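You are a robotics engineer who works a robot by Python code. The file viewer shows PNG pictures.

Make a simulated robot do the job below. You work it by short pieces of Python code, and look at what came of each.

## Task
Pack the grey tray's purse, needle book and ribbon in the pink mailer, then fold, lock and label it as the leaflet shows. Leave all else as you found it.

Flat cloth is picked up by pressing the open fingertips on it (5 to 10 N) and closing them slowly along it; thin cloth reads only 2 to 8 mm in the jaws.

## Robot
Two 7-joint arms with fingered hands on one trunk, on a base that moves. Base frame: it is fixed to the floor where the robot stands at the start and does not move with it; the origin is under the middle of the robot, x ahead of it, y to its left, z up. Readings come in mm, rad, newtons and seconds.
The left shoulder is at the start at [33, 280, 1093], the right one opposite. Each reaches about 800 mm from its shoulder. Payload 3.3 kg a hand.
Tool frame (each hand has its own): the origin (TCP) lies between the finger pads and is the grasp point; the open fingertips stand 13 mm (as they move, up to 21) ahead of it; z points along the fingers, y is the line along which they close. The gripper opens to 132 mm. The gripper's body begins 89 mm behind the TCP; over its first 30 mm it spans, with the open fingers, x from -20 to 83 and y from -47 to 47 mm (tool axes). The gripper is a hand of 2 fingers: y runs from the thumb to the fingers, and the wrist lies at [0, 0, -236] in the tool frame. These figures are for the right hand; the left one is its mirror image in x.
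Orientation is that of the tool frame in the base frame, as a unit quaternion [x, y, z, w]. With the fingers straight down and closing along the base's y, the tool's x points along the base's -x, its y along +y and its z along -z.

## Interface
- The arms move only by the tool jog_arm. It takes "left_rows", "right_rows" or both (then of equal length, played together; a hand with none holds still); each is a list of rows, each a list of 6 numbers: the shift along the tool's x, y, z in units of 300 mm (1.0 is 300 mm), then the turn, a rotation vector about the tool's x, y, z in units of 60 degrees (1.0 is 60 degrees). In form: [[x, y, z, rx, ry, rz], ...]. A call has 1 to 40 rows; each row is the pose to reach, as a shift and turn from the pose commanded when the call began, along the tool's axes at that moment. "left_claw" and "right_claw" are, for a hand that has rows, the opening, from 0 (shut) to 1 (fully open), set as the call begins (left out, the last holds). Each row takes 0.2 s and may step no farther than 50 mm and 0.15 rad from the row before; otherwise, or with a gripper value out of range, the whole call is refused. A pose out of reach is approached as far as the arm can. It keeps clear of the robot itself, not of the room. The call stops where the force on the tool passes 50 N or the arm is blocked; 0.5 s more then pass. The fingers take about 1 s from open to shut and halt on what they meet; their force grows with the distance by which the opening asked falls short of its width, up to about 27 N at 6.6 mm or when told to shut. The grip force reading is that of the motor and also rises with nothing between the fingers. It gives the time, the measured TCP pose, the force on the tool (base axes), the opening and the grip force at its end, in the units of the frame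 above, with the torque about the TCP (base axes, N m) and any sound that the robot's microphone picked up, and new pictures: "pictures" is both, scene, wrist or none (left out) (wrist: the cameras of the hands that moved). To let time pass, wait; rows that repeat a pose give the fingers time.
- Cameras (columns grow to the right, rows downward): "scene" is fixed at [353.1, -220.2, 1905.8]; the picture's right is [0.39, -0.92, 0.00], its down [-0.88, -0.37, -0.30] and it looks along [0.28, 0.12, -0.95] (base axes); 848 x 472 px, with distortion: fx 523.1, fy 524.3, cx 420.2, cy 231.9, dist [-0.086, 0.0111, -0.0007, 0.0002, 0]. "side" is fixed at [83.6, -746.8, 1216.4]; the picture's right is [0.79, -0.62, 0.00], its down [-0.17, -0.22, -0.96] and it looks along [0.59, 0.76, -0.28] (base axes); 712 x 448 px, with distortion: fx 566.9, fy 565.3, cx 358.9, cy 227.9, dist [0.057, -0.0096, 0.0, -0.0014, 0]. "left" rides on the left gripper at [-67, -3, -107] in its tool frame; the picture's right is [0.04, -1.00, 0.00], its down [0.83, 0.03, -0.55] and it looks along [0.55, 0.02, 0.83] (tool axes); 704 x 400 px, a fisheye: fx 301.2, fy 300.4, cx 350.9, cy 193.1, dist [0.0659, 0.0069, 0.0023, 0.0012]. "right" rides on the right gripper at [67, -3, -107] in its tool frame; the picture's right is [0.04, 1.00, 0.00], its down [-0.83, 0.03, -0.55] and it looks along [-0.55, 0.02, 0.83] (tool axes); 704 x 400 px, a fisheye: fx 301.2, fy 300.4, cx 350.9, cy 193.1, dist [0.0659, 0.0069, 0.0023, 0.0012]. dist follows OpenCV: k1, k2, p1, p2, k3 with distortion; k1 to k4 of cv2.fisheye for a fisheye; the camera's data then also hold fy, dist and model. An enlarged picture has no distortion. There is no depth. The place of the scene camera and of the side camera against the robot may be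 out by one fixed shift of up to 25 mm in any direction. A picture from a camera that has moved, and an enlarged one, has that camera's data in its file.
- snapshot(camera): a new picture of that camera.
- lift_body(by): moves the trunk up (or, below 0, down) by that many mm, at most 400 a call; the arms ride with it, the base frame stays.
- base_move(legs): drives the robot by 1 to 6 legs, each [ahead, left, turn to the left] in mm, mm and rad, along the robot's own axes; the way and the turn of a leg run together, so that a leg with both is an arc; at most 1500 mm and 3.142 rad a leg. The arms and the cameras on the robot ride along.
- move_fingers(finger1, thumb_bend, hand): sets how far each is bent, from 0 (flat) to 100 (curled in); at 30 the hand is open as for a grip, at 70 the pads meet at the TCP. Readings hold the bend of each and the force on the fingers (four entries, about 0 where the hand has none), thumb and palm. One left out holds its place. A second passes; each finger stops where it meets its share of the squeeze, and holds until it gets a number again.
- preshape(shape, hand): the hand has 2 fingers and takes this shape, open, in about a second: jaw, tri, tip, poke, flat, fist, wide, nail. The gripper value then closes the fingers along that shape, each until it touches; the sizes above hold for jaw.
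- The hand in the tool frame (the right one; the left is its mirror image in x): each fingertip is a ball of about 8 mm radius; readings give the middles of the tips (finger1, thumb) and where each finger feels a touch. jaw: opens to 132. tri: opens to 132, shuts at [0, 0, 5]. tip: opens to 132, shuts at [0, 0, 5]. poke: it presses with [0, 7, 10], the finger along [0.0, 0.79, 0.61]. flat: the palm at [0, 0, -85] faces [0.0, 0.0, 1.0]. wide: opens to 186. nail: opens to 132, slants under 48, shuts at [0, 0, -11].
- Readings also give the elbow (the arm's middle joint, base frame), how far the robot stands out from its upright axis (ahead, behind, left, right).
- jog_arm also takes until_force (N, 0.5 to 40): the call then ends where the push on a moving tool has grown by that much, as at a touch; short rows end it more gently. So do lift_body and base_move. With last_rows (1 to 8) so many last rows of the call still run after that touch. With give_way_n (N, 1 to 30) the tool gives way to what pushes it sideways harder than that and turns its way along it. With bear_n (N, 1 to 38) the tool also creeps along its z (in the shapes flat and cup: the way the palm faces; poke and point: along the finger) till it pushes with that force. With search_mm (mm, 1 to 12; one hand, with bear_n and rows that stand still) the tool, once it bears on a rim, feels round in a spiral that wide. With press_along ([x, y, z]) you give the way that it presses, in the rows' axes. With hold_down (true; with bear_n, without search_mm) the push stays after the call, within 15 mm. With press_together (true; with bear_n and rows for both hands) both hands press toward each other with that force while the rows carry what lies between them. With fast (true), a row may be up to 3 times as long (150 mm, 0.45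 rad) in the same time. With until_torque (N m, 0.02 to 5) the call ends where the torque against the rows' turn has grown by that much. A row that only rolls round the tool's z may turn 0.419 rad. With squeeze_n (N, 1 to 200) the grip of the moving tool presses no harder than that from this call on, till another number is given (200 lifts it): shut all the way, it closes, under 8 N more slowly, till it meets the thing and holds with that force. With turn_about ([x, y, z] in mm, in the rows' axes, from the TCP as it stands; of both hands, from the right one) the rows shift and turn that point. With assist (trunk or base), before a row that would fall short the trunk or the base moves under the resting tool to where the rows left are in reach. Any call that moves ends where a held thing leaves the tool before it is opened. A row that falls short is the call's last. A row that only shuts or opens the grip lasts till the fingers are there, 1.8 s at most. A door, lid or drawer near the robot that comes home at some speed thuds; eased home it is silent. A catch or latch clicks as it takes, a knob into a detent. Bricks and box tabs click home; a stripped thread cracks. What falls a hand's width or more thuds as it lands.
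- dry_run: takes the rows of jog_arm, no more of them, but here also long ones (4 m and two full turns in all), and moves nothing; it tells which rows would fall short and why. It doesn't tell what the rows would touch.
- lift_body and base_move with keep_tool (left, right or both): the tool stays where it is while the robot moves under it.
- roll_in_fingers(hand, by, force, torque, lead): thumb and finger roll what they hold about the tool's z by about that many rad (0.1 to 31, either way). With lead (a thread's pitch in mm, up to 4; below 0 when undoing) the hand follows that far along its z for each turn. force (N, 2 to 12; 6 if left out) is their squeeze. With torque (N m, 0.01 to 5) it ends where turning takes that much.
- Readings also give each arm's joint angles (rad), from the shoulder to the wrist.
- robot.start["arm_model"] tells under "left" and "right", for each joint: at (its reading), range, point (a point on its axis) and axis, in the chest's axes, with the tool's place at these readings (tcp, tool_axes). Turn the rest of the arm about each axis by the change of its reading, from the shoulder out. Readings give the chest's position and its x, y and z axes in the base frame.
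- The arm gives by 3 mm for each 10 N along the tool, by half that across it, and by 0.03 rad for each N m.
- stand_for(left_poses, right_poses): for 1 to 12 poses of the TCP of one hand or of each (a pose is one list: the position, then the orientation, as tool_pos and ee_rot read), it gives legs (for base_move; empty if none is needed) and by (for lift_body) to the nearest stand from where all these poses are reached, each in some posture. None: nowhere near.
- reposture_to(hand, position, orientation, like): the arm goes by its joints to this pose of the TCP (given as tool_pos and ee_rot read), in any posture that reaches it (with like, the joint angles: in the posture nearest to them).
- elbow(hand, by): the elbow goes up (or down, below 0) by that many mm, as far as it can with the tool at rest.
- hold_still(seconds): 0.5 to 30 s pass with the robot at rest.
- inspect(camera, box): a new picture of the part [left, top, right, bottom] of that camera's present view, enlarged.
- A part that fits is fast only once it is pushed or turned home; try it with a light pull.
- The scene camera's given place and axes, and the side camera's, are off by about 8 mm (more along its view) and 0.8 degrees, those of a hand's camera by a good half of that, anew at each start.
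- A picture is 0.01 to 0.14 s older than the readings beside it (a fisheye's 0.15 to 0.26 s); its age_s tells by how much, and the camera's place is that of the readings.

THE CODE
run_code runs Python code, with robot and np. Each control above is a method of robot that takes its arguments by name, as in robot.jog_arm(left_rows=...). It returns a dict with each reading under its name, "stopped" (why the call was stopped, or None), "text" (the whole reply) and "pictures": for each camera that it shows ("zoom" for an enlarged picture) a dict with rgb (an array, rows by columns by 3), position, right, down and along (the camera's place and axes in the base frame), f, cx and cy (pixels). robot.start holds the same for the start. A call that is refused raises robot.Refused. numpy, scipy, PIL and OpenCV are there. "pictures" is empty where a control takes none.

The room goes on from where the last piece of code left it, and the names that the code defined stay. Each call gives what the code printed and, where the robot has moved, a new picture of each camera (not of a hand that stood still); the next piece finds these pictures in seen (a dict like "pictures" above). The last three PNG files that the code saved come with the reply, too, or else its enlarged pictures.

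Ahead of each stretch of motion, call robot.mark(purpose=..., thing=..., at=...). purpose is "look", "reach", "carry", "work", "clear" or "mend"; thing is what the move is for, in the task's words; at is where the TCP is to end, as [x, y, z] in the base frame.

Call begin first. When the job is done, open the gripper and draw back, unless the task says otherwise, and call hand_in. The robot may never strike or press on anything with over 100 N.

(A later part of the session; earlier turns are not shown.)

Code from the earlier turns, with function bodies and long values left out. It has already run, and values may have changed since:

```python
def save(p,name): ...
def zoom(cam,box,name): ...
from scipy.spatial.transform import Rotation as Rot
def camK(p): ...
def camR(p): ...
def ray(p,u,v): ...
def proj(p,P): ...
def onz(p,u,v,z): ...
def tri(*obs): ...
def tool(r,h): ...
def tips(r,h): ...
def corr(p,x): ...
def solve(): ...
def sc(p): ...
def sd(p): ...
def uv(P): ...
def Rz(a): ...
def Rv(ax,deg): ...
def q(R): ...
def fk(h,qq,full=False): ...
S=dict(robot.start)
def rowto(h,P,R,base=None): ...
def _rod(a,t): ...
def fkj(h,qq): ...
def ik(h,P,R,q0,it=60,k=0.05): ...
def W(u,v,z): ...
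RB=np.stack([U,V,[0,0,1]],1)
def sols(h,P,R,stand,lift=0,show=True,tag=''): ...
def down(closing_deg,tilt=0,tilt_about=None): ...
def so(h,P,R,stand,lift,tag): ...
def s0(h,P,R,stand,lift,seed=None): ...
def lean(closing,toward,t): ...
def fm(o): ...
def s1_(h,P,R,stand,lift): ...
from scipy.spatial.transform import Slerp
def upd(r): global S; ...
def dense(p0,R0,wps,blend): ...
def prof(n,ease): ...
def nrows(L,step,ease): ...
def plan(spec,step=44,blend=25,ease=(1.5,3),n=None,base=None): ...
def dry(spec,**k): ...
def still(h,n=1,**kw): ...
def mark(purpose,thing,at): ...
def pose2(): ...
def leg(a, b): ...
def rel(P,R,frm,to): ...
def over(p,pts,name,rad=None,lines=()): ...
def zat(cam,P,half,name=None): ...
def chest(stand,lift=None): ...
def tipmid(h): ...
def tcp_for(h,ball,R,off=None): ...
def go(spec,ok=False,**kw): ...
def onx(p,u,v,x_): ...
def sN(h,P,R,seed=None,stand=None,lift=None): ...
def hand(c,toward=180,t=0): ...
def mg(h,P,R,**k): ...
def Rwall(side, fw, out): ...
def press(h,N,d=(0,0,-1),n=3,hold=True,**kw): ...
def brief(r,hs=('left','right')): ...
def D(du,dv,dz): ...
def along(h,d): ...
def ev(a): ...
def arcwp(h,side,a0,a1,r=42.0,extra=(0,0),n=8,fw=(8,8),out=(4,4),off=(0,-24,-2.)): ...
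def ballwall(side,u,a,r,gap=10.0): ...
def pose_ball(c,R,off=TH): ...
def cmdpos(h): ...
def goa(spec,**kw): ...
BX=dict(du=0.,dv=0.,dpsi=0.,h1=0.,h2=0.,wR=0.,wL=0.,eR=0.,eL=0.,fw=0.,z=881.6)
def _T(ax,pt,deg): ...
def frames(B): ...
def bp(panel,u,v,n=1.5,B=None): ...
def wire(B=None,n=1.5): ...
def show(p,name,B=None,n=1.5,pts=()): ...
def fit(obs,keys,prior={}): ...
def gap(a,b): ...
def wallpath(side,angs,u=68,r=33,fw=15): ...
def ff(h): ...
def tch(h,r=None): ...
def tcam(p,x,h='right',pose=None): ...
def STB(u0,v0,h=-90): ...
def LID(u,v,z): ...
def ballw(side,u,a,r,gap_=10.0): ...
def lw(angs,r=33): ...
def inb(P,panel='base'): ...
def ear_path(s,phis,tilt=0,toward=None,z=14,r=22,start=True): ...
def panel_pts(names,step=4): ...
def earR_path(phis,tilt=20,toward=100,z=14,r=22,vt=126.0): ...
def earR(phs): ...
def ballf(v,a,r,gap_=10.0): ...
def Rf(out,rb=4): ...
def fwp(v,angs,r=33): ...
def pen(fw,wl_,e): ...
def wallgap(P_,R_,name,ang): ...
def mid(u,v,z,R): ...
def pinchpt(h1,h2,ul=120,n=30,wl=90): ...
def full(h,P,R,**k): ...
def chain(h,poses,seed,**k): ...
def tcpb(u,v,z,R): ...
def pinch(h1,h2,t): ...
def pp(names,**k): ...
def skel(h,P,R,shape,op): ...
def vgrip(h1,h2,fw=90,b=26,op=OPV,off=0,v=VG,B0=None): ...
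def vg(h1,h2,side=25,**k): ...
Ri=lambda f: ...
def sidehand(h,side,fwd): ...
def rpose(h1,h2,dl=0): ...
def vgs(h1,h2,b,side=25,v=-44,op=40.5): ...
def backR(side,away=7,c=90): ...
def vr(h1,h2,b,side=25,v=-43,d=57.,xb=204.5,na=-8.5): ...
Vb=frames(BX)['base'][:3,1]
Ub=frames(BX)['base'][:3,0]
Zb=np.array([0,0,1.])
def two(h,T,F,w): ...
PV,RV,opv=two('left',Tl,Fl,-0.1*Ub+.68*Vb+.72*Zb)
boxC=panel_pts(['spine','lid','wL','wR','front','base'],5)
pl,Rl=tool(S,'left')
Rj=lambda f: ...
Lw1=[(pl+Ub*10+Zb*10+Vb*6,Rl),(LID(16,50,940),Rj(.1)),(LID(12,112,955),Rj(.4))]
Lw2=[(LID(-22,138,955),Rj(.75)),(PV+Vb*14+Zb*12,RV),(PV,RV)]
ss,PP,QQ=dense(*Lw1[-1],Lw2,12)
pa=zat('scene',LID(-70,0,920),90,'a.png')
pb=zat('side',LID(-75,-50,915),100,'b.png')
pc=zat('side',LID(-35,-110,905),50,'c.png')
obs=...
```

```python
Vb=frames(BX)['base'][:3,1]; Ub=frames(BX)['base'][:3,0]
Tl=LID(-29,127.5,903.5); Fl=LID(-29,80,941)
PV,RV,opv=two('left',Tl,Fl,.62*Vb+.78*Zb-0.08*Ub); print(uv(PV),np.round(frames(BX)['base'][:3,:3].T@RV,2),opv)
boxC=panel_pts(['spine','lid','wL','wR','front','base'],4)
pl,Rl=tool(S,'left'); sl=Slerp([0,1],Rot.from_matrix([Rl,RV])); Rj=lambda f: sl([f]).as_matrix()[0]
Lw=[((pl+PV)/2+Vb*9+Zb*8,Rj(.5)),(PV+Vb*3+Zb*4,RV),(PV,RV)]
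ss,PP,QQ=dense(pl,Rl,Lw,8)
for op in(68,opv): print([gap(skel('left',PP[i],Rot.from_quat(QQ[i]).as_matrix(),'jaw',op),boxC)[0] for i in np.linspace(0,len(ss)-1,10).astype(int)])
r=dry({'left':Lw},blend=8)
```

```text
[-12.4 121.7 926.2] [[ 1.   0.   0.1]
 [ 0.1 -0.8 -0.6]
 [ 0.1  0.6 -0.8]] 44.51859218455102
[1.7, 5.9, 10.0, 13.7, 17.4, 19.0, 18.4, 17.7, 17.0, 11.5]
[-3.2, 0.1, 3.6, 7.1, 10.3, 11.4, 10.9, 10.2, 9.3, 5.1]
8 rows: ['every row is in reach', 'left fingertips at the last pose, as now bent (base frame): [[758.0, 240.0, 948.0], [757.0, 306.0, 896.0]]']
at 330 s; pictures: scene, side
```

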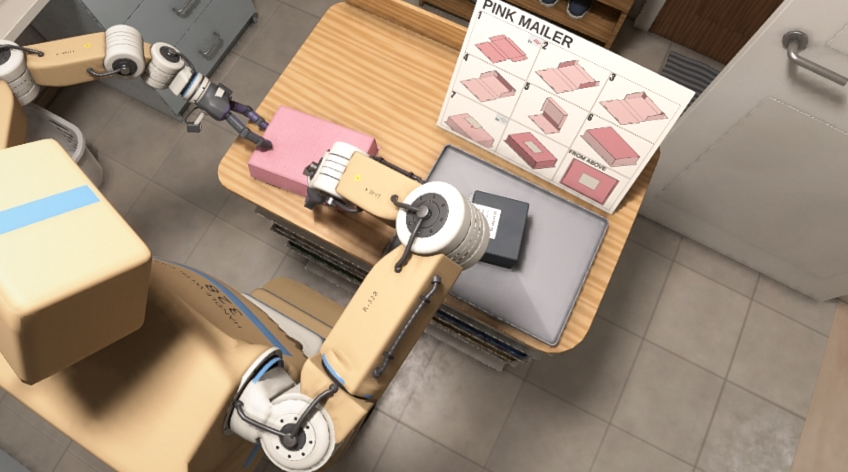

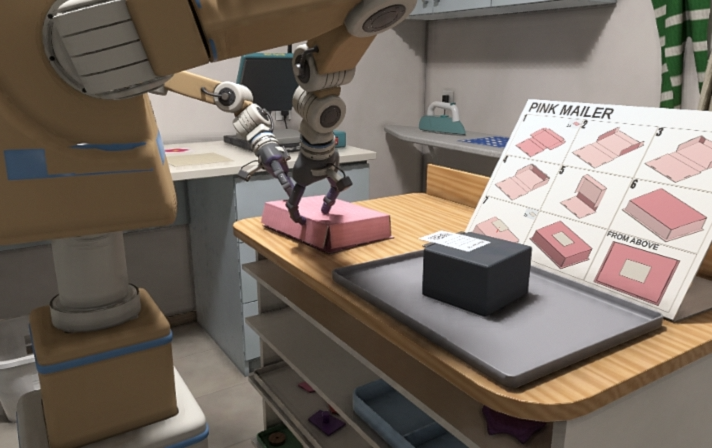

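```python
mark('reach','lid of the pink mailer',PV)
r=go({'left':Lw[:1]},n=4,ease=(2,1))
r=goa({'left':Lw[1:]},blend=6,n=5,ease=(1,3),left_claw=opv/132,squeeze_n=200)
mark('work','lid of the pink mailer',PV-Zb*6)
r=press('left',16,n=3)
brief(S,['right']); print([inb(t).round(1) for t in tips(S,'left')])
pc=zat('side',LID(-35,-110,905),50,'c.png'); show(pc,'c.png')
pw=zat('left',LID(-70,113,890),70,'b.png')
```

```text
t 331.1 stopped: None {}
  left uvz [-38.6 129.1 934.3] F [-0.7 -0.3 -1.2]  open 67.9 ff [0.0, 0.0, 0.0] tips [[-48.5, 95.9, 957.7], [-27.2, 156.4, 904.1]]  q [1.45, 0.84, -1.66, 1.61, -0.72, 0.33, 0.65]
t 332.5 stopped: None {}
  left uvz [-13.  122.3 927. ] F [-0.6  0.5 -0.1]  open 43.8 ff [0.0, 0.1, 0.1] tips [[-9.7, 97.0, 942.4], [-14.6, 143.8, 903.1]]  q [1.47, 0.72, -1.62, 1.5, -0.84, 0.26, 0.98]
t 333.6 stopped: None {}
  left uvz [-10.8 123.6 917.8] F [-0.1  4.1 11.3] mean [-0.4, 2.84, 7.23] open 48.9 ff [11.4, 0.0, 0.0] tips [[-7.6, 94.0, 936.1], [-12.3, 144.7, 893.6]] touch [[-9.6, 88.3, 928.5], None] q [1.44, 0.72, -1.62, 1.47, -0.82, 0.27, 0.95]
t 333.6 stopped: None {'cut short': 'leg 2'}
  right uvz [-108.3  -42.4  940.4] F [-1.3 -0.4  2.4] mean [-0.91, -0.59, 2.58] open 37.3 ff [0.4, 2.9, 0.0] tips [[-133.4, -41.9, 929.9], [-82.7, -38.7, 942.4]] touch [[-127.3, -41.3, 928.7], [-77.5, -39.2, 933.0]] q [1.88, 0.22, -2.09, 1.88, -0.61, -0.07, -0.07]
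[array([-27.7,  78.8,  55.3]), array([-26.7, 129.8,  12.8])]
at 334 s; pictures: scene, left, side, c.png, b.png
```

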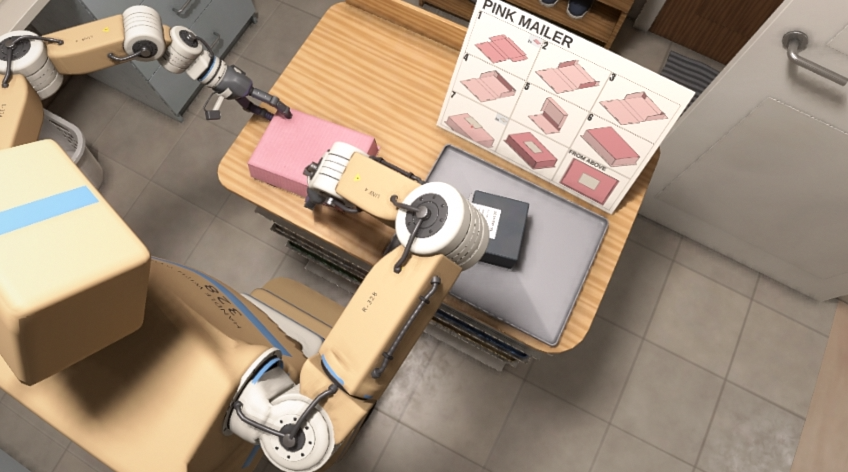

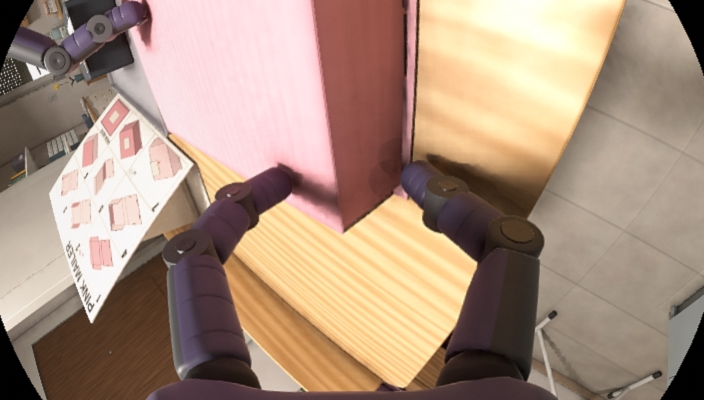

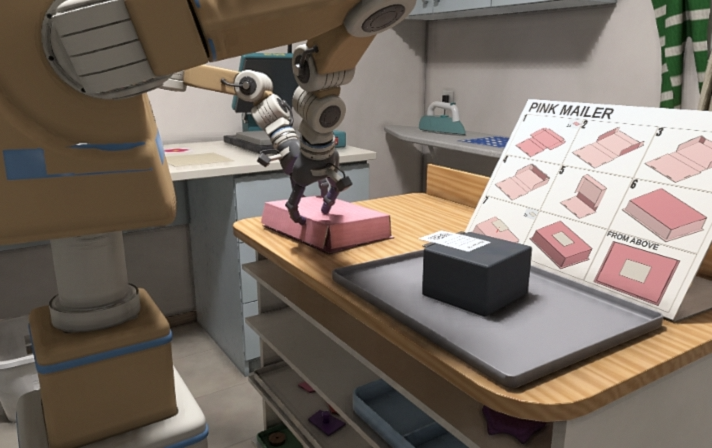

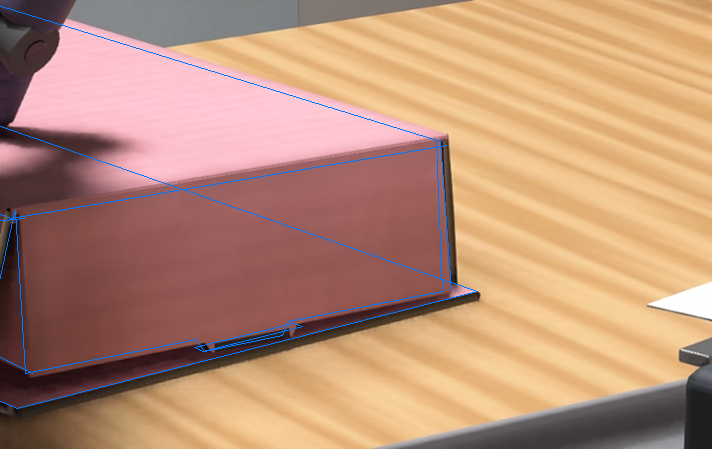

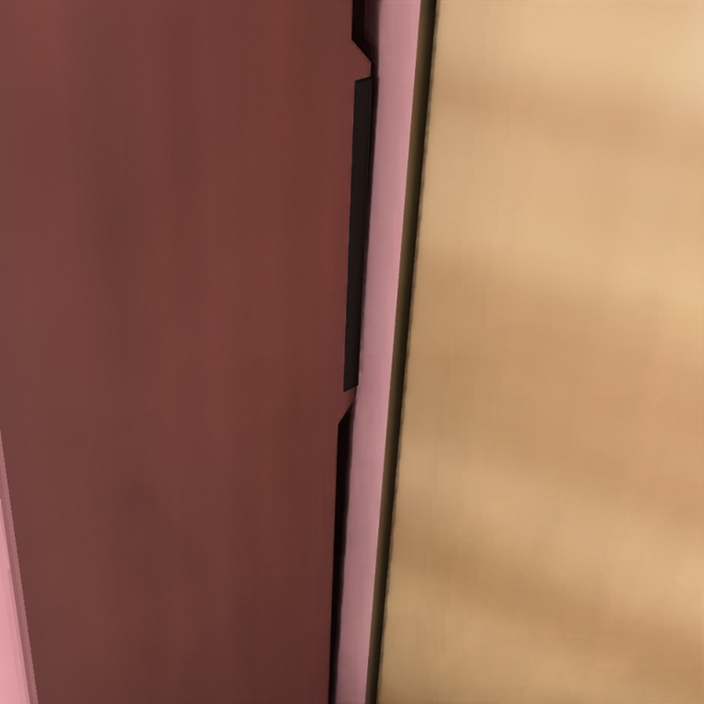

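```python
print(S['left_bend'],S['left_fingertips'])
mark('reach','left side wall of the pink mailer',tool(S,'left')[0])
r=upd(robot.move_fingers(hand='left',thumb_bend=S['left_bend'][1]+4)); brief(r); print(S['left_bend'],[inb(t).round(1) for t in tips(S,'left')])
Tr=LID(-113,-130,898); Fr=LID(-178,-78,898)
wv=(-Ub*0.62-Vb*0.78)*np.sin(np.radians(35))+Zb*np.cos(np.radians(35))
PD,RD_,opd=two('right',Tr,Fr,wv); print(inb(PD),np.round(frames(BX)['base'][:3,:3].T@RD_,2),opd)
pr,Rr_=tool(S,'right'); sl=Slerp([0,1],Rot.from_matrix([Rr_,RD_])); Rk=lambda f: sl([f]).as_matrix()[0]
Rw1=[(pr-Ub*6+Zb*9,Rr_)]
Rw2=[(LID(-158,-95,955),Rk(.6)),(PD-RD_[:,2]*24,RD_),(PD,RD_)]
ss,PP,QQ=dense(*Rw1[-1],Rw2,10); qq=S['right_joint angles']
for i in np.linspace(0,len(ss)-1,12).astype(int):
    R=Rot.from_quat(QQ[i]).as_matrix(); sk=skel('right',PP[i],R,'jaw',opd); qq,m=sN('right',PP[i],R,seed=qq)
    print(round(ss[i]),inb(PP[i]).round(),gap(sk,boxC)[:2],round(m,2),'low',round((sk[0][:,2]-sk[1]).min()))
r=dry({'right':Rw1+Rw2},blend=10)
```

```text
[54.0, 57.0] [[-0.4, 34.6, 4.7], [0.3, -31.7, 5.3]]
t 334.5 stopped: None {}
  left uvz [-10.7 123.4 918.3] F [-1.4  4.1 12.9] mean [-0.74, 4.26, 12.45] open 42.0 ff [12.7, 0.0, 0.0] tips [[-7.7, 93.9, 936.7], [-11.8, 138.6, 900.0]] touch [[-10.7, 87.6, 929.1], None] q [1.44, 0.72, -1.62, 1.47, -0.81, 0.27, 0.95]
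  right uvz [-108.3  -42.5  940.4] F [-1.  -0.3  2.4] mean [-0.71, -0.55, 2.77] open 37.3 ff [0.5, 3.0, 0.1] tips [[-133.3, -42.0, 929.9], [-82.7, -38.8, 942.4]] touch [[-127.1, -41.1, 928.2], [-76.9, -38.9, 934.1]] q [1.88, 0.21, -2.09, 1.87, -0.61, -0.07, -0.07]
[54.0, 61.0] [array([-27.7,  78.7,  55.9]), array([-26.9, 123.6,  19.2])]
[-147.3 -106.2   21.3] [[-0.5 -0.8  0.4]
 [-0.6  0.6  0.5]
 [-0.6  0.  -0.8]] 67.24061508662699
0 [-149.  -46.   69.] (16.0, 21) 0.64 low 926
22 [-150.  -54.   70.] (16.2, 21) 0.6 low 928
45 [-152.  -62.   70.] (16.3, 21) 0.57 low 930
67 [-153.  -70.   71.] (16.2, 21) 0.54 low 932
90 [-155.  -79.   72.] (16.3, 21) 0.5 low 933
112 [-157.  -87.   73.] (16.1, 21) 0.47 low 935
135 [-158.  -95.   73.] (13.4, 21) 0.45 low 936
158 [-157. -101.   66.] (7.0, 21) 0.44 low 930
180 [-157. -106.   57.] (5.8, 21) 0.43 low 923
203 [-156. -112.   49.] (11.9, 21) 0.43 low 915
225 [-155. -115.   39.] (14.9, 0) 0.44 low 907
248 [-147. -106.   21.] (2.7, 0) 0.51 low 889
9 rows: ['every row is in reach', 'right fingertips at the last pose, as now bent (base frame): [[626.0, 77.0, 897.0], [668.0, 45.0, 897.0]]']
at 335 s; pictures: scene, left, side
```

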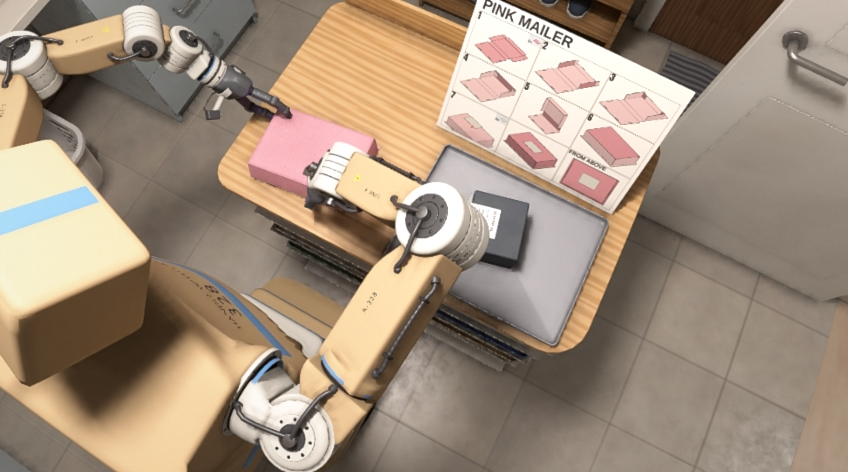

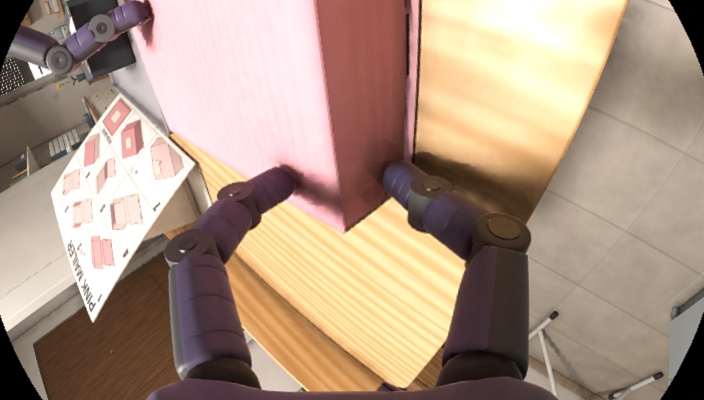

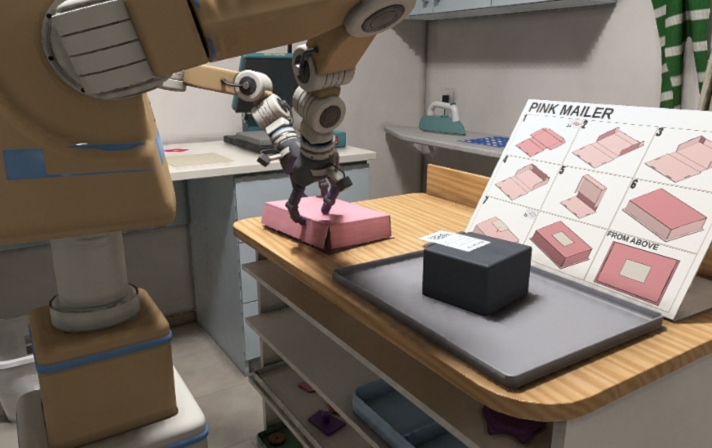

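```python
mark('work','lid of the pink mailer',tool(S,'left')[0])
r=upd(robot.move_fingers(hand='left',finger1=59.5)); brief(r,['left']); print(S['left_bend'],[inb(t).round(1) for t in tips(S,'left')])
```

```text
t 335.4 stopped: None {}
  left uvz [-10.9 122.9 919.1] F [-0.9  2.7 14.7] mean [-1.34, 3.57, 13.72] open 41.0 ff [14.2, 0.0, 0.1] tips [[-7.6, 94.0, 935.5], [-11.9, 138.1, 900.8]] touch [[-10.9, 87.1, 927.7], None] q [1.44, 0.72, -1.62, 1.47, -0.81, 0.27, 0.95]
[55.0, 61.0] [array([-27.6,  78.8,  54.7]), array([-27.1, 123.1,  20. ])]
at 335 s; pictures: scene, side
```

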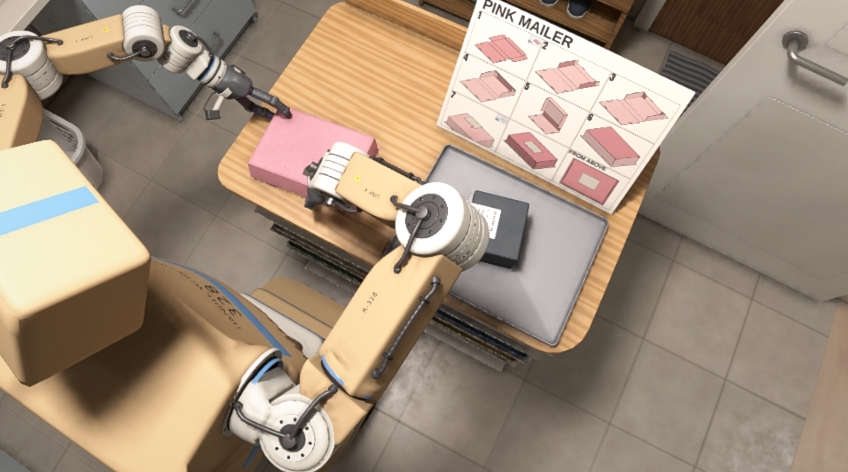

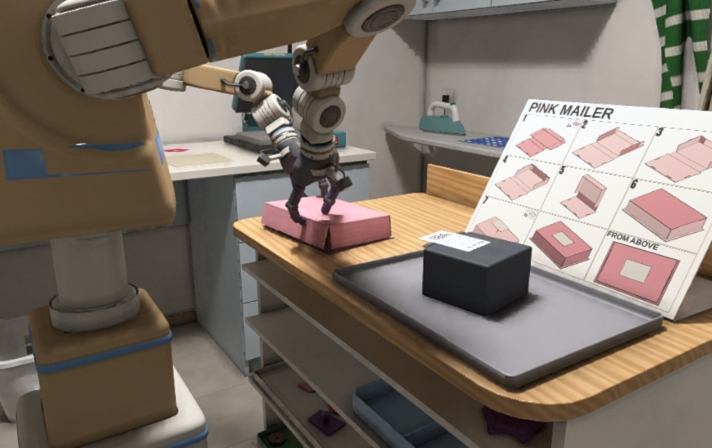

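```python
r=upd(robot.move_fingers(hand='left',finger1=65)); brief(r,['left']); print(S['left_bend'],[inb(t).round(1) for t in tips(S,'left')])
Fm=np.array(r['left_mean force'])@RB
if Fm[2]>14 and abs(Fm[1])<3.2:
    mark('reach','front and right walls of the pink mailer',PD)
    r=go({'right':Rw1},n=2,ease=(1,1))
    r=goa({'right':Rw2},blend=10,ease=(1.2,4),right_claw=opd/132)
    brief(S,['left']); print([inb(t).round(1) for t in tips(S,'right')])
    pa=zat('scene',LID(-70,0,920),90,'a.png'); pb=zat('side',LID(-75,-50,915),100,'b.png'); pc=zat('side',LID(-35,-110,905),50,'c.png')
    show(pa,'a.png',pts=tips(S,'right'));show(pb,'b.png',pts=tips(S,'right'))
```

```text
t 336.3 stopped: None {}
  left uvz [-11.2 122.9 922.5] F [-3.2  2.4 19.4] mean [-2.03, 2.73, 17.58] open 38.5 ff [19.1, 0.1, 0.0] tips [[-7.4, 94.5, 935.6], [-12.1, 137.9, 904.1]] touch [[-11.4, 88.1, 928.8], None] q [1.44, 0.72, -1.62, 1.47, -0.81, 0.28, 0.94]
[56.0, 61.0] [array([-27.4,  79.3,  54.8]), array([-27.3, 123. ,  23.3])]
t 337.2 stopped: stopped in row 2 (right hand): the held thing left the tool; the commanded pose is now the measured one {}
  right uvz [-109.2  -43.   943.8] F [ 0.1 -0.4 -0.5]  open 38.2 ff [0.1, 0.1, 0.1] tips [[-135.4, -42.8, 932.2], [-81.1, -39.8, 945.6]]  q [1.89, 0.22, -2.08, 1.88, -0.62, -0.07, -0.06]
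Traceback (most recent call last):
  File "code152", line 5, in <module>
    r=go({'right':Rw1},n=2,ease=(1,1))
  File "code27", line 5, in go
    if r['stopped'] and not ok and 'until_force' not in kw: raise RuntimeError('stopped: '+r['stopped'])
                                                            ^^^^^^^^^^^^^^^^^^^^^^^^^^^^^^^^^^^^^^^^^^^^
RuntimeError: stopped: stopped in row 2 (right hand): the held thing left the tool; the commanded pose is now the measured one
at 337 s; pictures: scene, right, left, side
```

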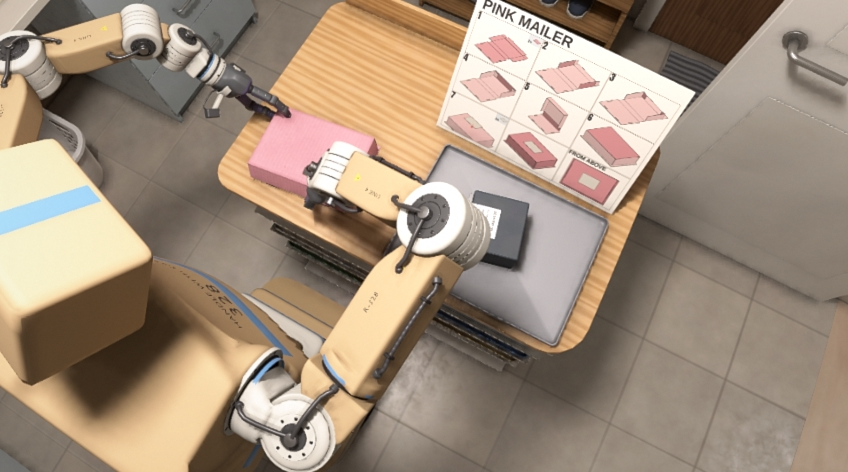

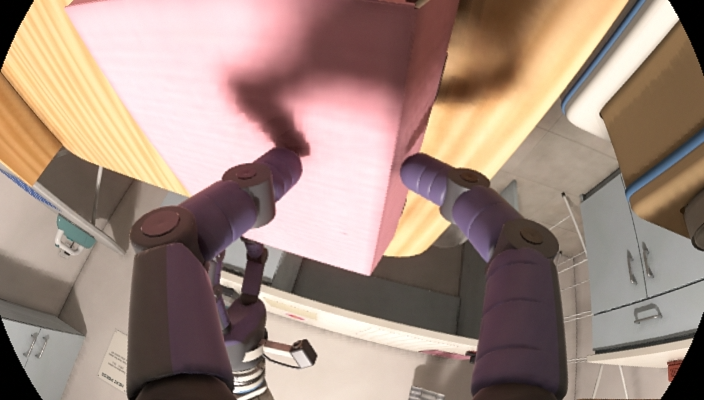

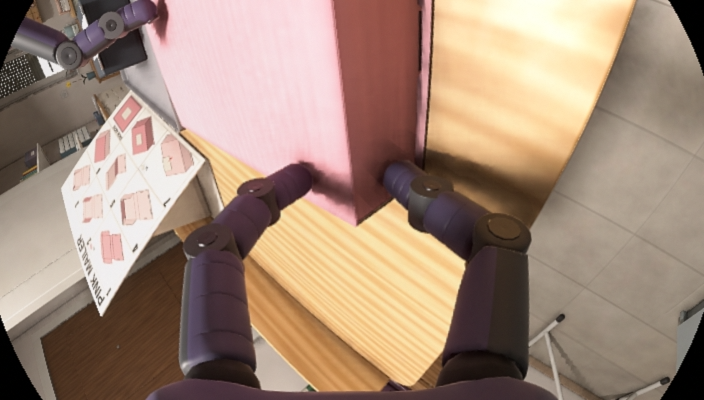

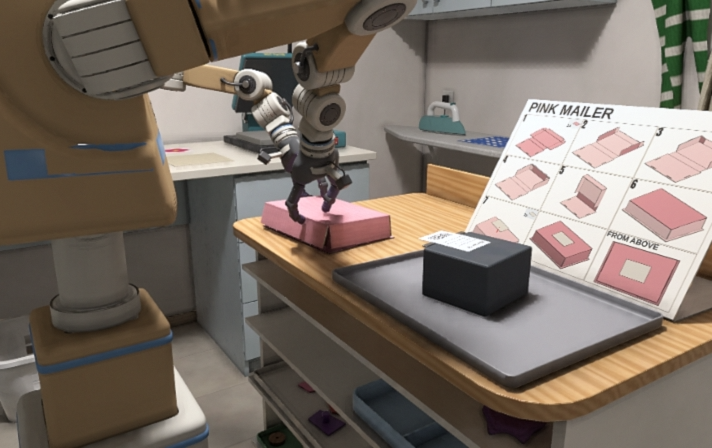

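```python
r=goa({'right':Rw1+Rw2},blend=8,ease=(1.5,4),right_claw=opd/132)
brief(S,['left']); print([inb(t).round(1) for t in tips(S,'right')])
pa=zat('scene',LID(-70,0,920),90,'a.png'); pb=zat('side',LID(-75,-50,915),100,'b.png'); pc=zat('side',LID(-35,-110,905),50,'c.png')
show(pa,'a.png',pts=tips(S,'right'));show(pb,'b.png',pts=tips(S,'right'))
```

```text
t 340.0 stopped: None {}
  right uvz [-106.5 -102.7  900.9] F [-0.8 -0.4  0.3]  open 68.1 ff [0.7, 0.0, 0.0] tips [[-140.7, -77.9, 897.0], [-68.9, -122.5, 896.2]] touch [[-133.6, -77.6, 893.5], None] q [1.7, 0.49, -2.1, 2.04, -0.51, -0.37, 0.33]
t 340.0 stopped: None {'cut short': 'leg 2'}
  left uvz [ -9.2 119.7 929.7] F [-2.4  0.6 14.6] mean [-2.03, 2.73, 17.58] open 29.5 ff [14.7, 1.9, 0.1] tips [[-6.6, 97.2, 935.7], [-9.8, 133.5, 910.6]] touch [[-8.7, 90.2, 929.9], [-9.2, 126.5, 910.2]] q [1.44, 0.74, -1.61, 1.48, -0.81, 0.3, 0.94]
[array([-179. ,  -77.3,   16.2]), array([-112.5, -129.5,   15.4])]
at 340 s; pictures: scene, right, left, side, c.png, a.png, b.png
```

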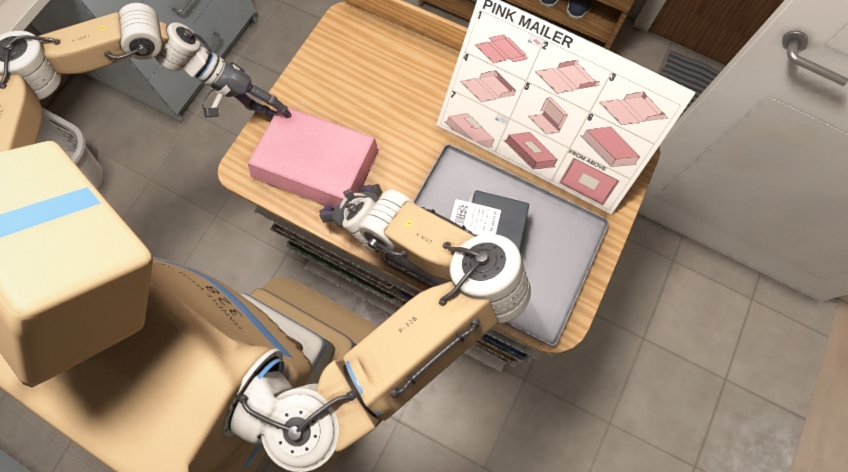

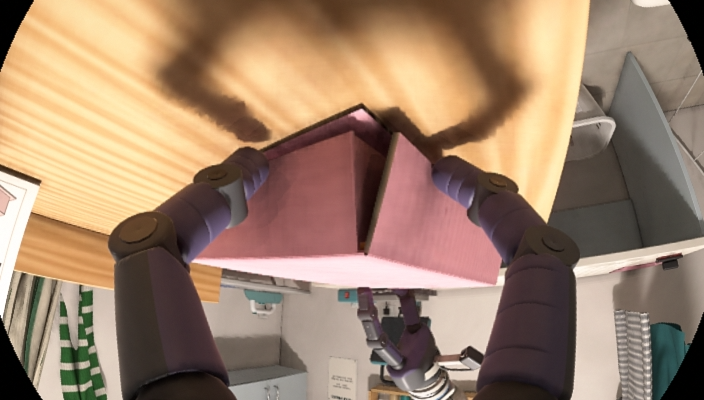

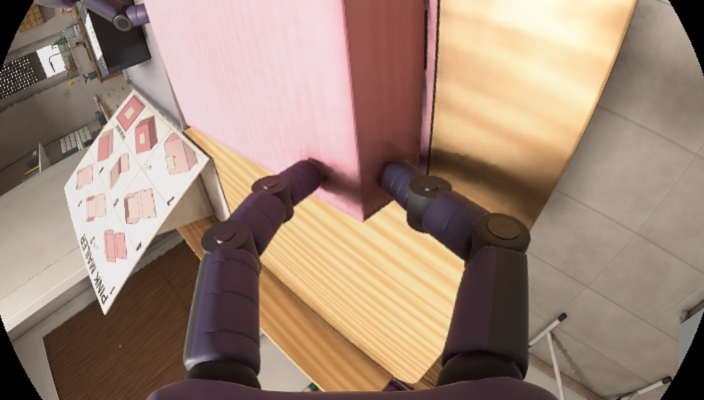

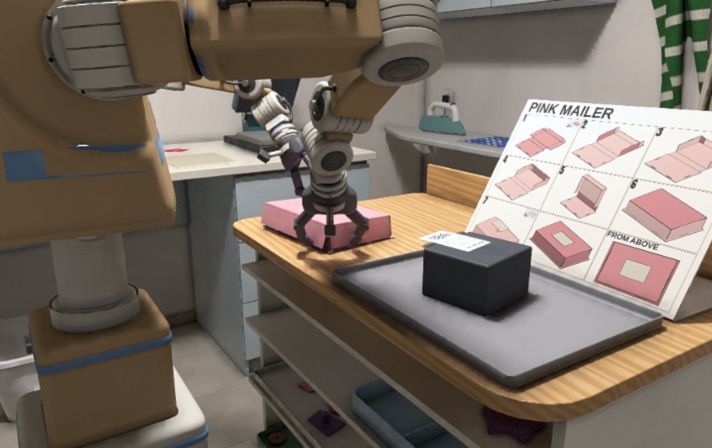

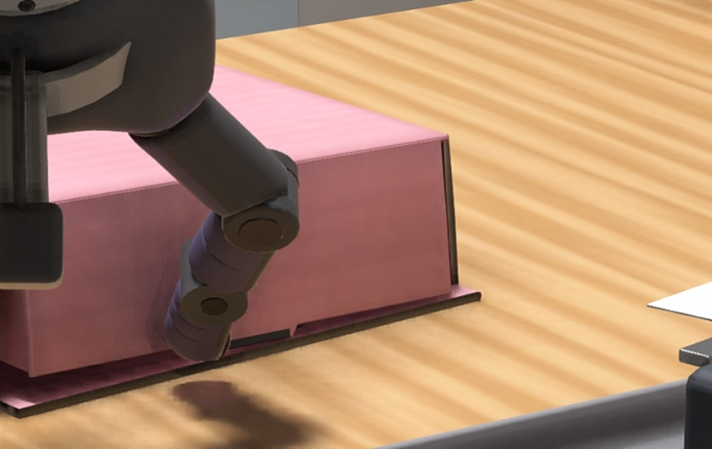

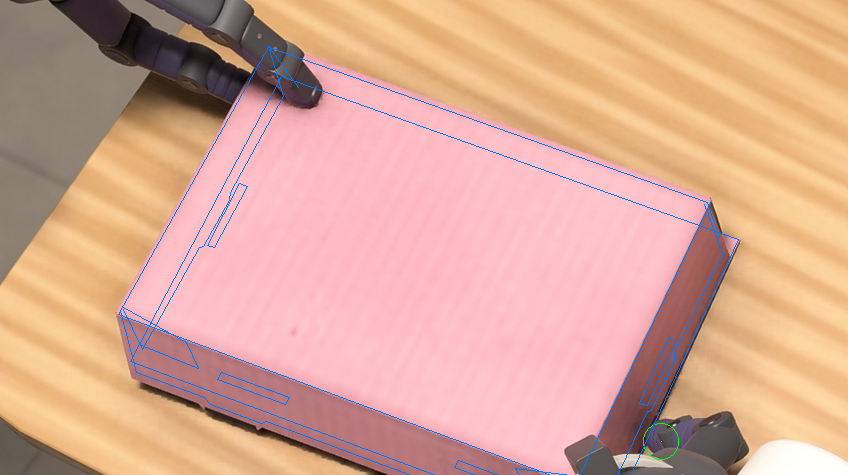

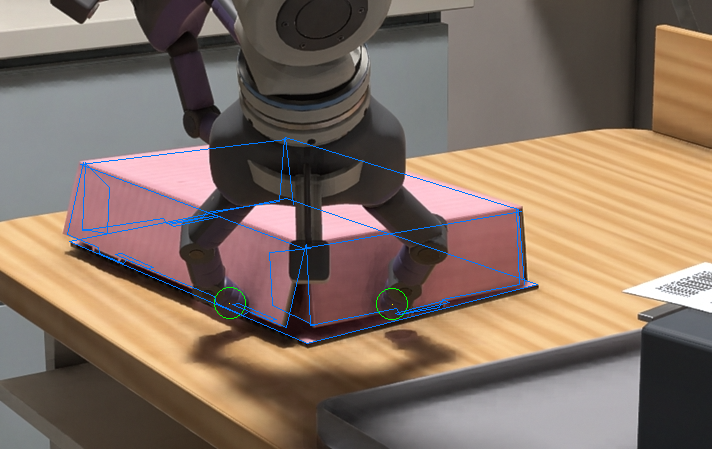

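```python
print(S['left_bend'],[inb(t).round(1) for t in tips(S,'left')], (cmdpos('left')-tool(S,'left')[0])@RB)
pw=zat('left',LID(-70,113,890),70,'a.png'); pw2=zat('right',LID(-140,-110,890),130,'b.png'); pa=zat('scene',LID(-110,20,910),70,'c.png')
```

```text
[60.0, 62.0] [array([-26.3,  81.8,  54.9]), array([-25.5, 118.3,  29.8])] [-1.7  2.2 -8.2]
at 340 s; pictures: scene, side, a.png, b.png, c.png
```

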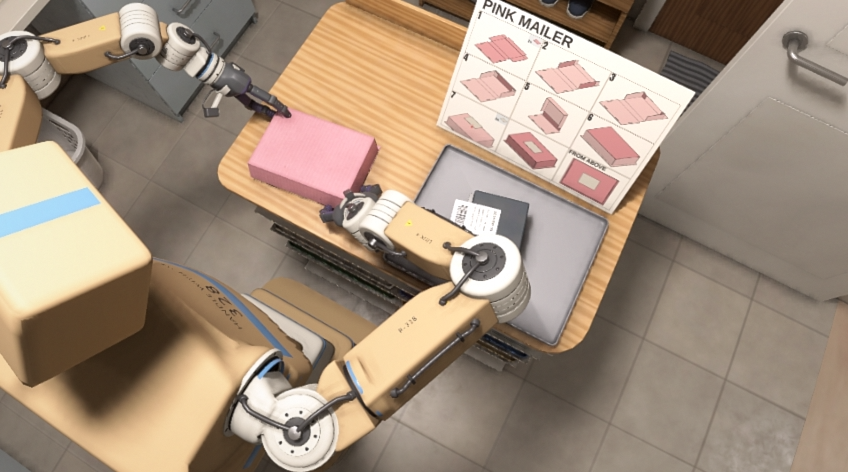

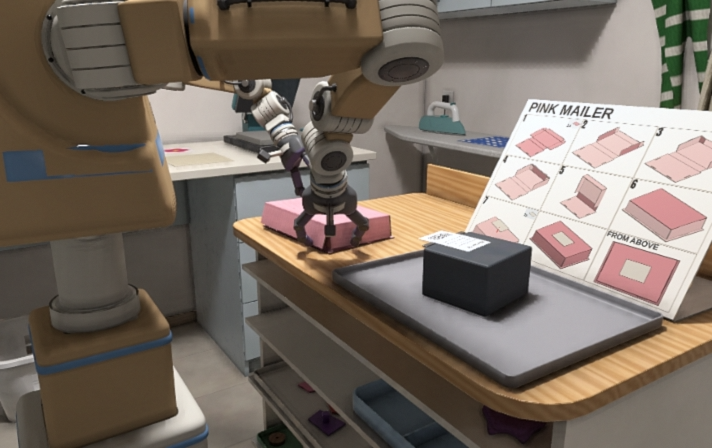

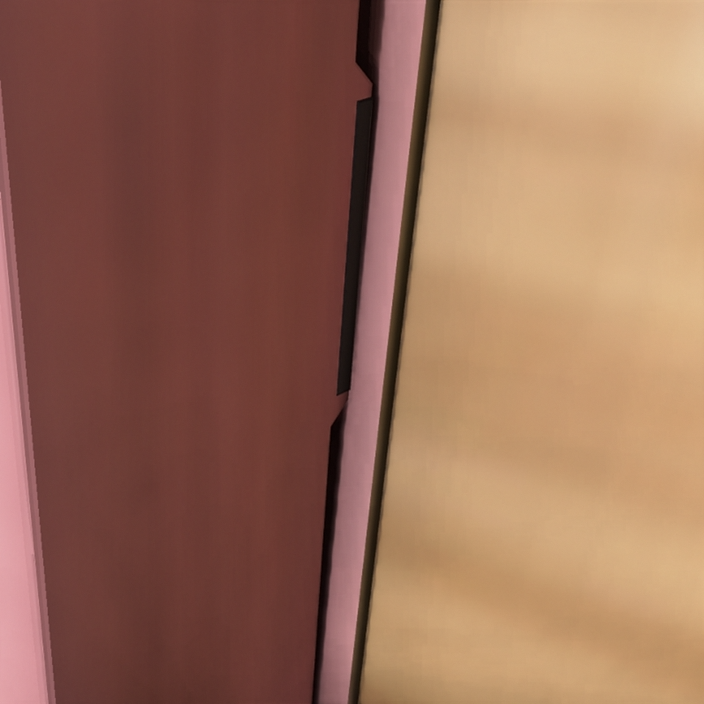

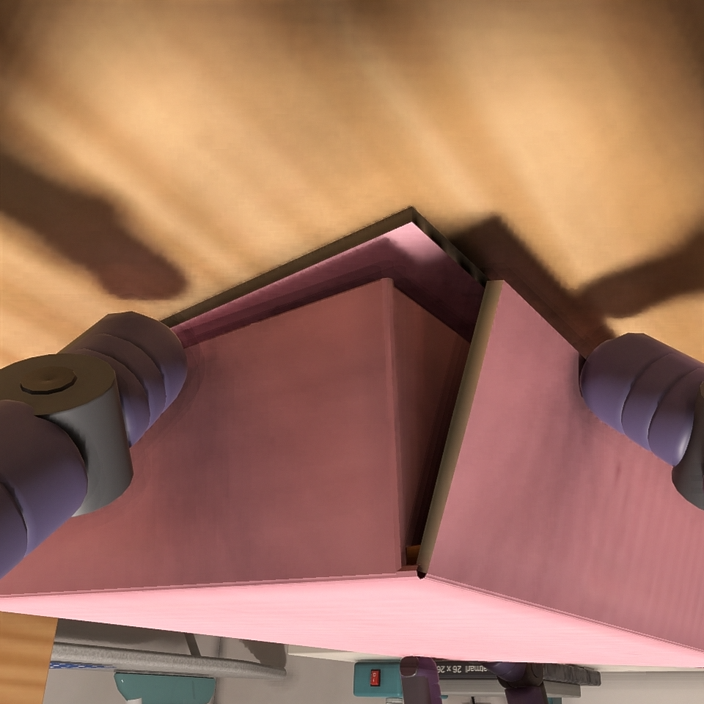

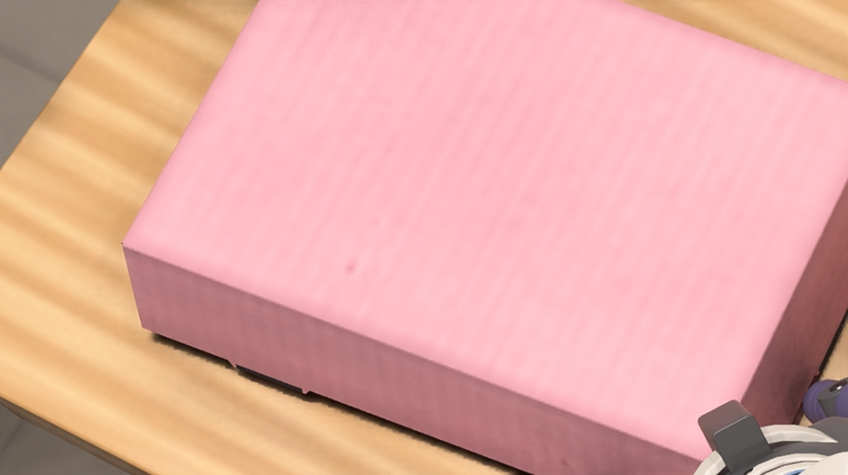

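```python
def strip(pw,rows):
    im=np.asarray(pw['rgb']).astype(float)
    for y in rows:
        L=im[y-2:y+3].mean(0); print(y,[(x,L[x].round().astype(int).tolist()) for x in range(330,440,4)])
strip(pw,[240])
for a in [(372,99),(349,391),(417,99),(384,391)]: print(inb(onz(pw,*a,882.5)).round(1))
obs=[(pc,(480,292),('base',0,-119.7,1.5)),(pc,(18,409),('base',-160.6,-119.7,1.5)),(pc,(444,137),('spine',45,-110.5,0)),(pc,(29,377),('wR',193,-153.8,-1.5)),(pc,(451,295),('wR',47.5,-153.8,-1.5)),
     (pa,(123,243),('lid',195.5,111.3,-1.5)),(pa,(142,327),('front',239,110.7,-1.5)),(pb,(81,162),('lid',195.5,111.3,-1.5)),(pb,(63,233),('front',239,110.7,-1.5)),(pb,(70,243),('base',-160.6,119.7,1.5))]
fit(obs,['du','dv','dpsi','h1','h2','fw','wR'],prior={'dv':(18.7,1)})
print('side tab',inb(bp('wR',106.5,-157.3,0)),inb(bp('wR',133.5,-157.3,0)),'front tab',inb(bp('front',242.3,-60,0)),[inb(t).round(1) for t in tips(S,'right')+tips(S,'left')])
```

```text
240 [(330, [111, 59, 52]), (334, [107, 56, 50]), (338, [105, 55, 49]), (342, [104, 55, 49]), (346, [96, 57, 53]), (350, [33, 24, 21]), (354, [30, 21, 19]), (358, [26, 18, 16]), (362, [37, 24, 23]), (366, [122, 86, 88]), (370, [152, 106, 109]), (374, [164, 115, 118]), (378, [170, 120, 123]), (382, [175, 125, 128]), (386, [181, 128, 131]), (390, [185, 131, 134]), (394, [193, 138, 141]), (398, [189, 141, 137]), (402, [87, 66, 42]), (406, [52, 39, 23]), (410, [34, 24, 12]), (414, [128, 101, 76]), (418, [190, 154, 117]), (422, [197, 159, 121]), (426, [199, 160, 122]), (430, [201, 162, 124]), (434, [202, 163, 124]), (438, [202, 164, 125])]
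[-93.9 111.9   1.7]
[-68.5 112.6   1.7]
[-93.9 116.3   1.7]
[-69.  116.5   1.7]
{'du': 28.8, 'dv': 18.6, 'dpsi': 6.2, 'h1': 97.3, 'h2': 80.4, 'fw': 74.8, 'wR': 82.3} res mm [-0.4, 0.0, -0.1, -0.1, 0.1, 1.0, 0.6, -0.0, -0.4, -0.5, 0.1, -0.4, 0.6, 0.3, -0.3, -0.8, -0.3, 0.7, 0.2, -1.2, -0.1]
side tab [ -69.  -117.5    1.6] [ -96.  -117.5    2.6] front tab [-170.2  -60.     6.1] [array([-179. ,  -77.5,   16.2]), array([-112.5, -129.6,   15.4]), array([-26.7,  82. ,  54.9]), array([-25.9, 118.4,  29.8])]
at 340 s; pictures: none, as the robot has not moved
```

```python
Vb=frames(BX)['base'][:3,1]; Ub=frames(BX)['base'][:3,0]
pl,Rl=tool(S,'left')
mark('work','lid of the pink mailer',pl+Ub*8)
r=go({'left':[(pl+Ub*8+Vb*1,Rl)]},n=5,ease=(2,1),hold=2,bear_n=22,press_along=along('left',[0,0,-1]),hold_down=True)
def snd(r): return [l for l in r['text'].split('\n') if any(w in l for w in('sound','click','hear','thud'))]
print(snd(r)); brief(S,['right']); print(S['left_bend'],[inb(t).round(1) for t in tips(S,'left')])
pw=zat('left',LID(-70,113,890),70,'a.png'); pa=zat('scene',LID(-70,0,920),90,'b.png'); pc=zat('side',LID(-35,-110,905),50,'c.png'); show(pa,'b.png'); show(pc,'c.png')
```

```text
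t 341.4 stopped: stopped in row 5 (left hand): the held thing left the tool; the commanded pose is now the measured one {}
  left uvz [ -4.5 119.6 931.9] F [-0.4 -1.5  7.2]  open 27.8 ff [7.9, 1.2, 0.0] tips [[-1.8, 100.6, 936.4], [-5.0, 135.0, 911.7]] touch [[-4.2, 94.3, 929.9], [-4.5, 128.0, 911.4]] q [1.43, 0.73, -1.6, 1.45, -0.8, 0.33, 0.92]
Traceback (most recent call last):
  File "code156", line 4, in <module>
    r=go({'left':[(pl+Ub*8+Vb*1,Rl)]},n=5,ease=(2,1),hold=2,bear_n=22,press_along=along('left',[0,0,-1]),hold_down=True)
  File "code27", line 5, in go
    if r['stopped'] and not ok and 'until_force' not in kw: raise RuntimeError('stopped: '+r['stopped'])
                                                            ^^^^^^^^^^^^^^^^^^^^^^^^^^^^^^^^^^^^^^^^^^^^
RuntimeError: stopped: stopped in row 5 (left hand): the held thing left the tool; the commanded pose is now the measured one
at 341 s; pictures: scene, left, side
```

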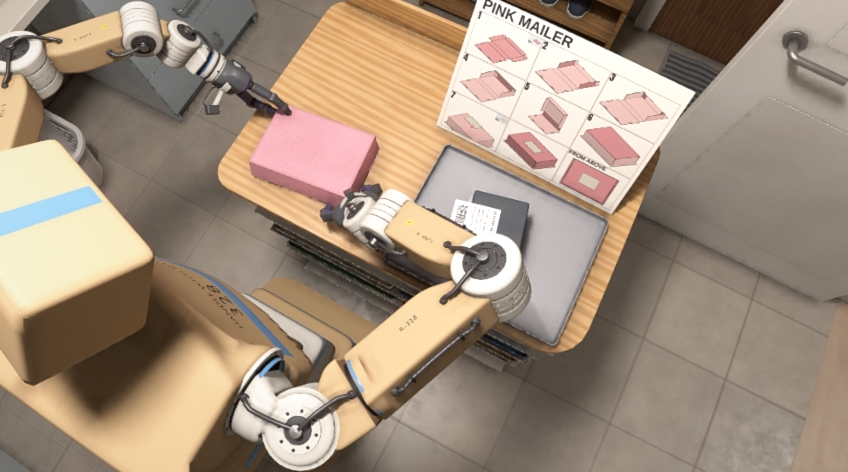

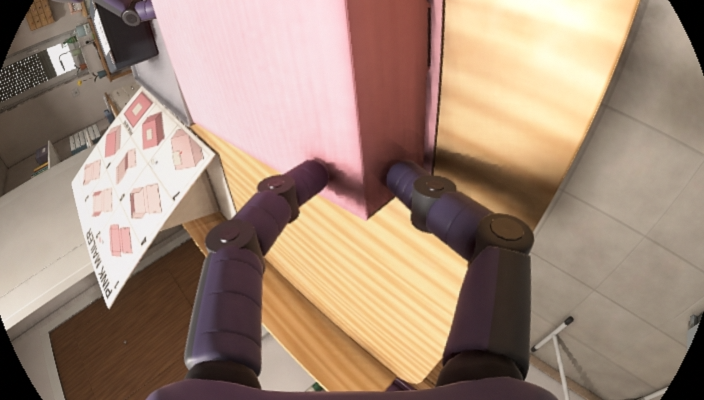

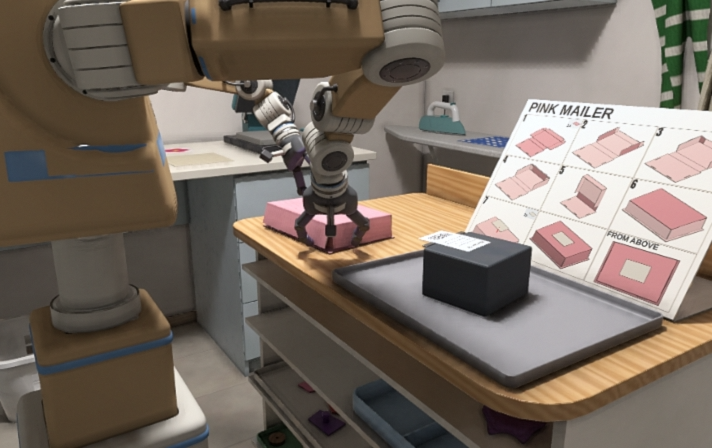

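```python
def snd(r): return [l for l in r['text'].split('\n') if any(w in l for w in('sound','click','hear','thud'))]
brief(S,['right']); print(S['left_bend'],[inb(t).round(1) for t in tips(S,'left')])
pw=zat('left',LID(-70,113,890),70,'a.png'); pa=zat('scene',LID(-70,0,920),90,'b.png'); pc=zat('side',LID(-35,-110,905),50,'c.png')
```

```text
t 341.4 stopped: stopped in row 5 (left hand): the held thing left the tool; the commanded pose is now the measured one {'cut short': 'leg 2'}
  right uvz [-104.8 -103.7  901.6] F [-0.5  0.1 -0.3] mean [-0.57, -0.12, 2.54] open 67.1 ff [0.0, 0.1, 0.0] tips [[-137.3, -78.4, 896.9], [-67.2, -123.4, 896.9]] touch [[-131.9, -78.6, 894.2], None] q [1.7, 0.49, -2.1, 2.04, -0.51, -0.37, 0.33]
[63.0, 60.0] [array([-21.5,  84.9,  55.6]), array([-20.9, 119.5,  30.9])]
at 341 s; pictures: a.png, b.png, c.png
```

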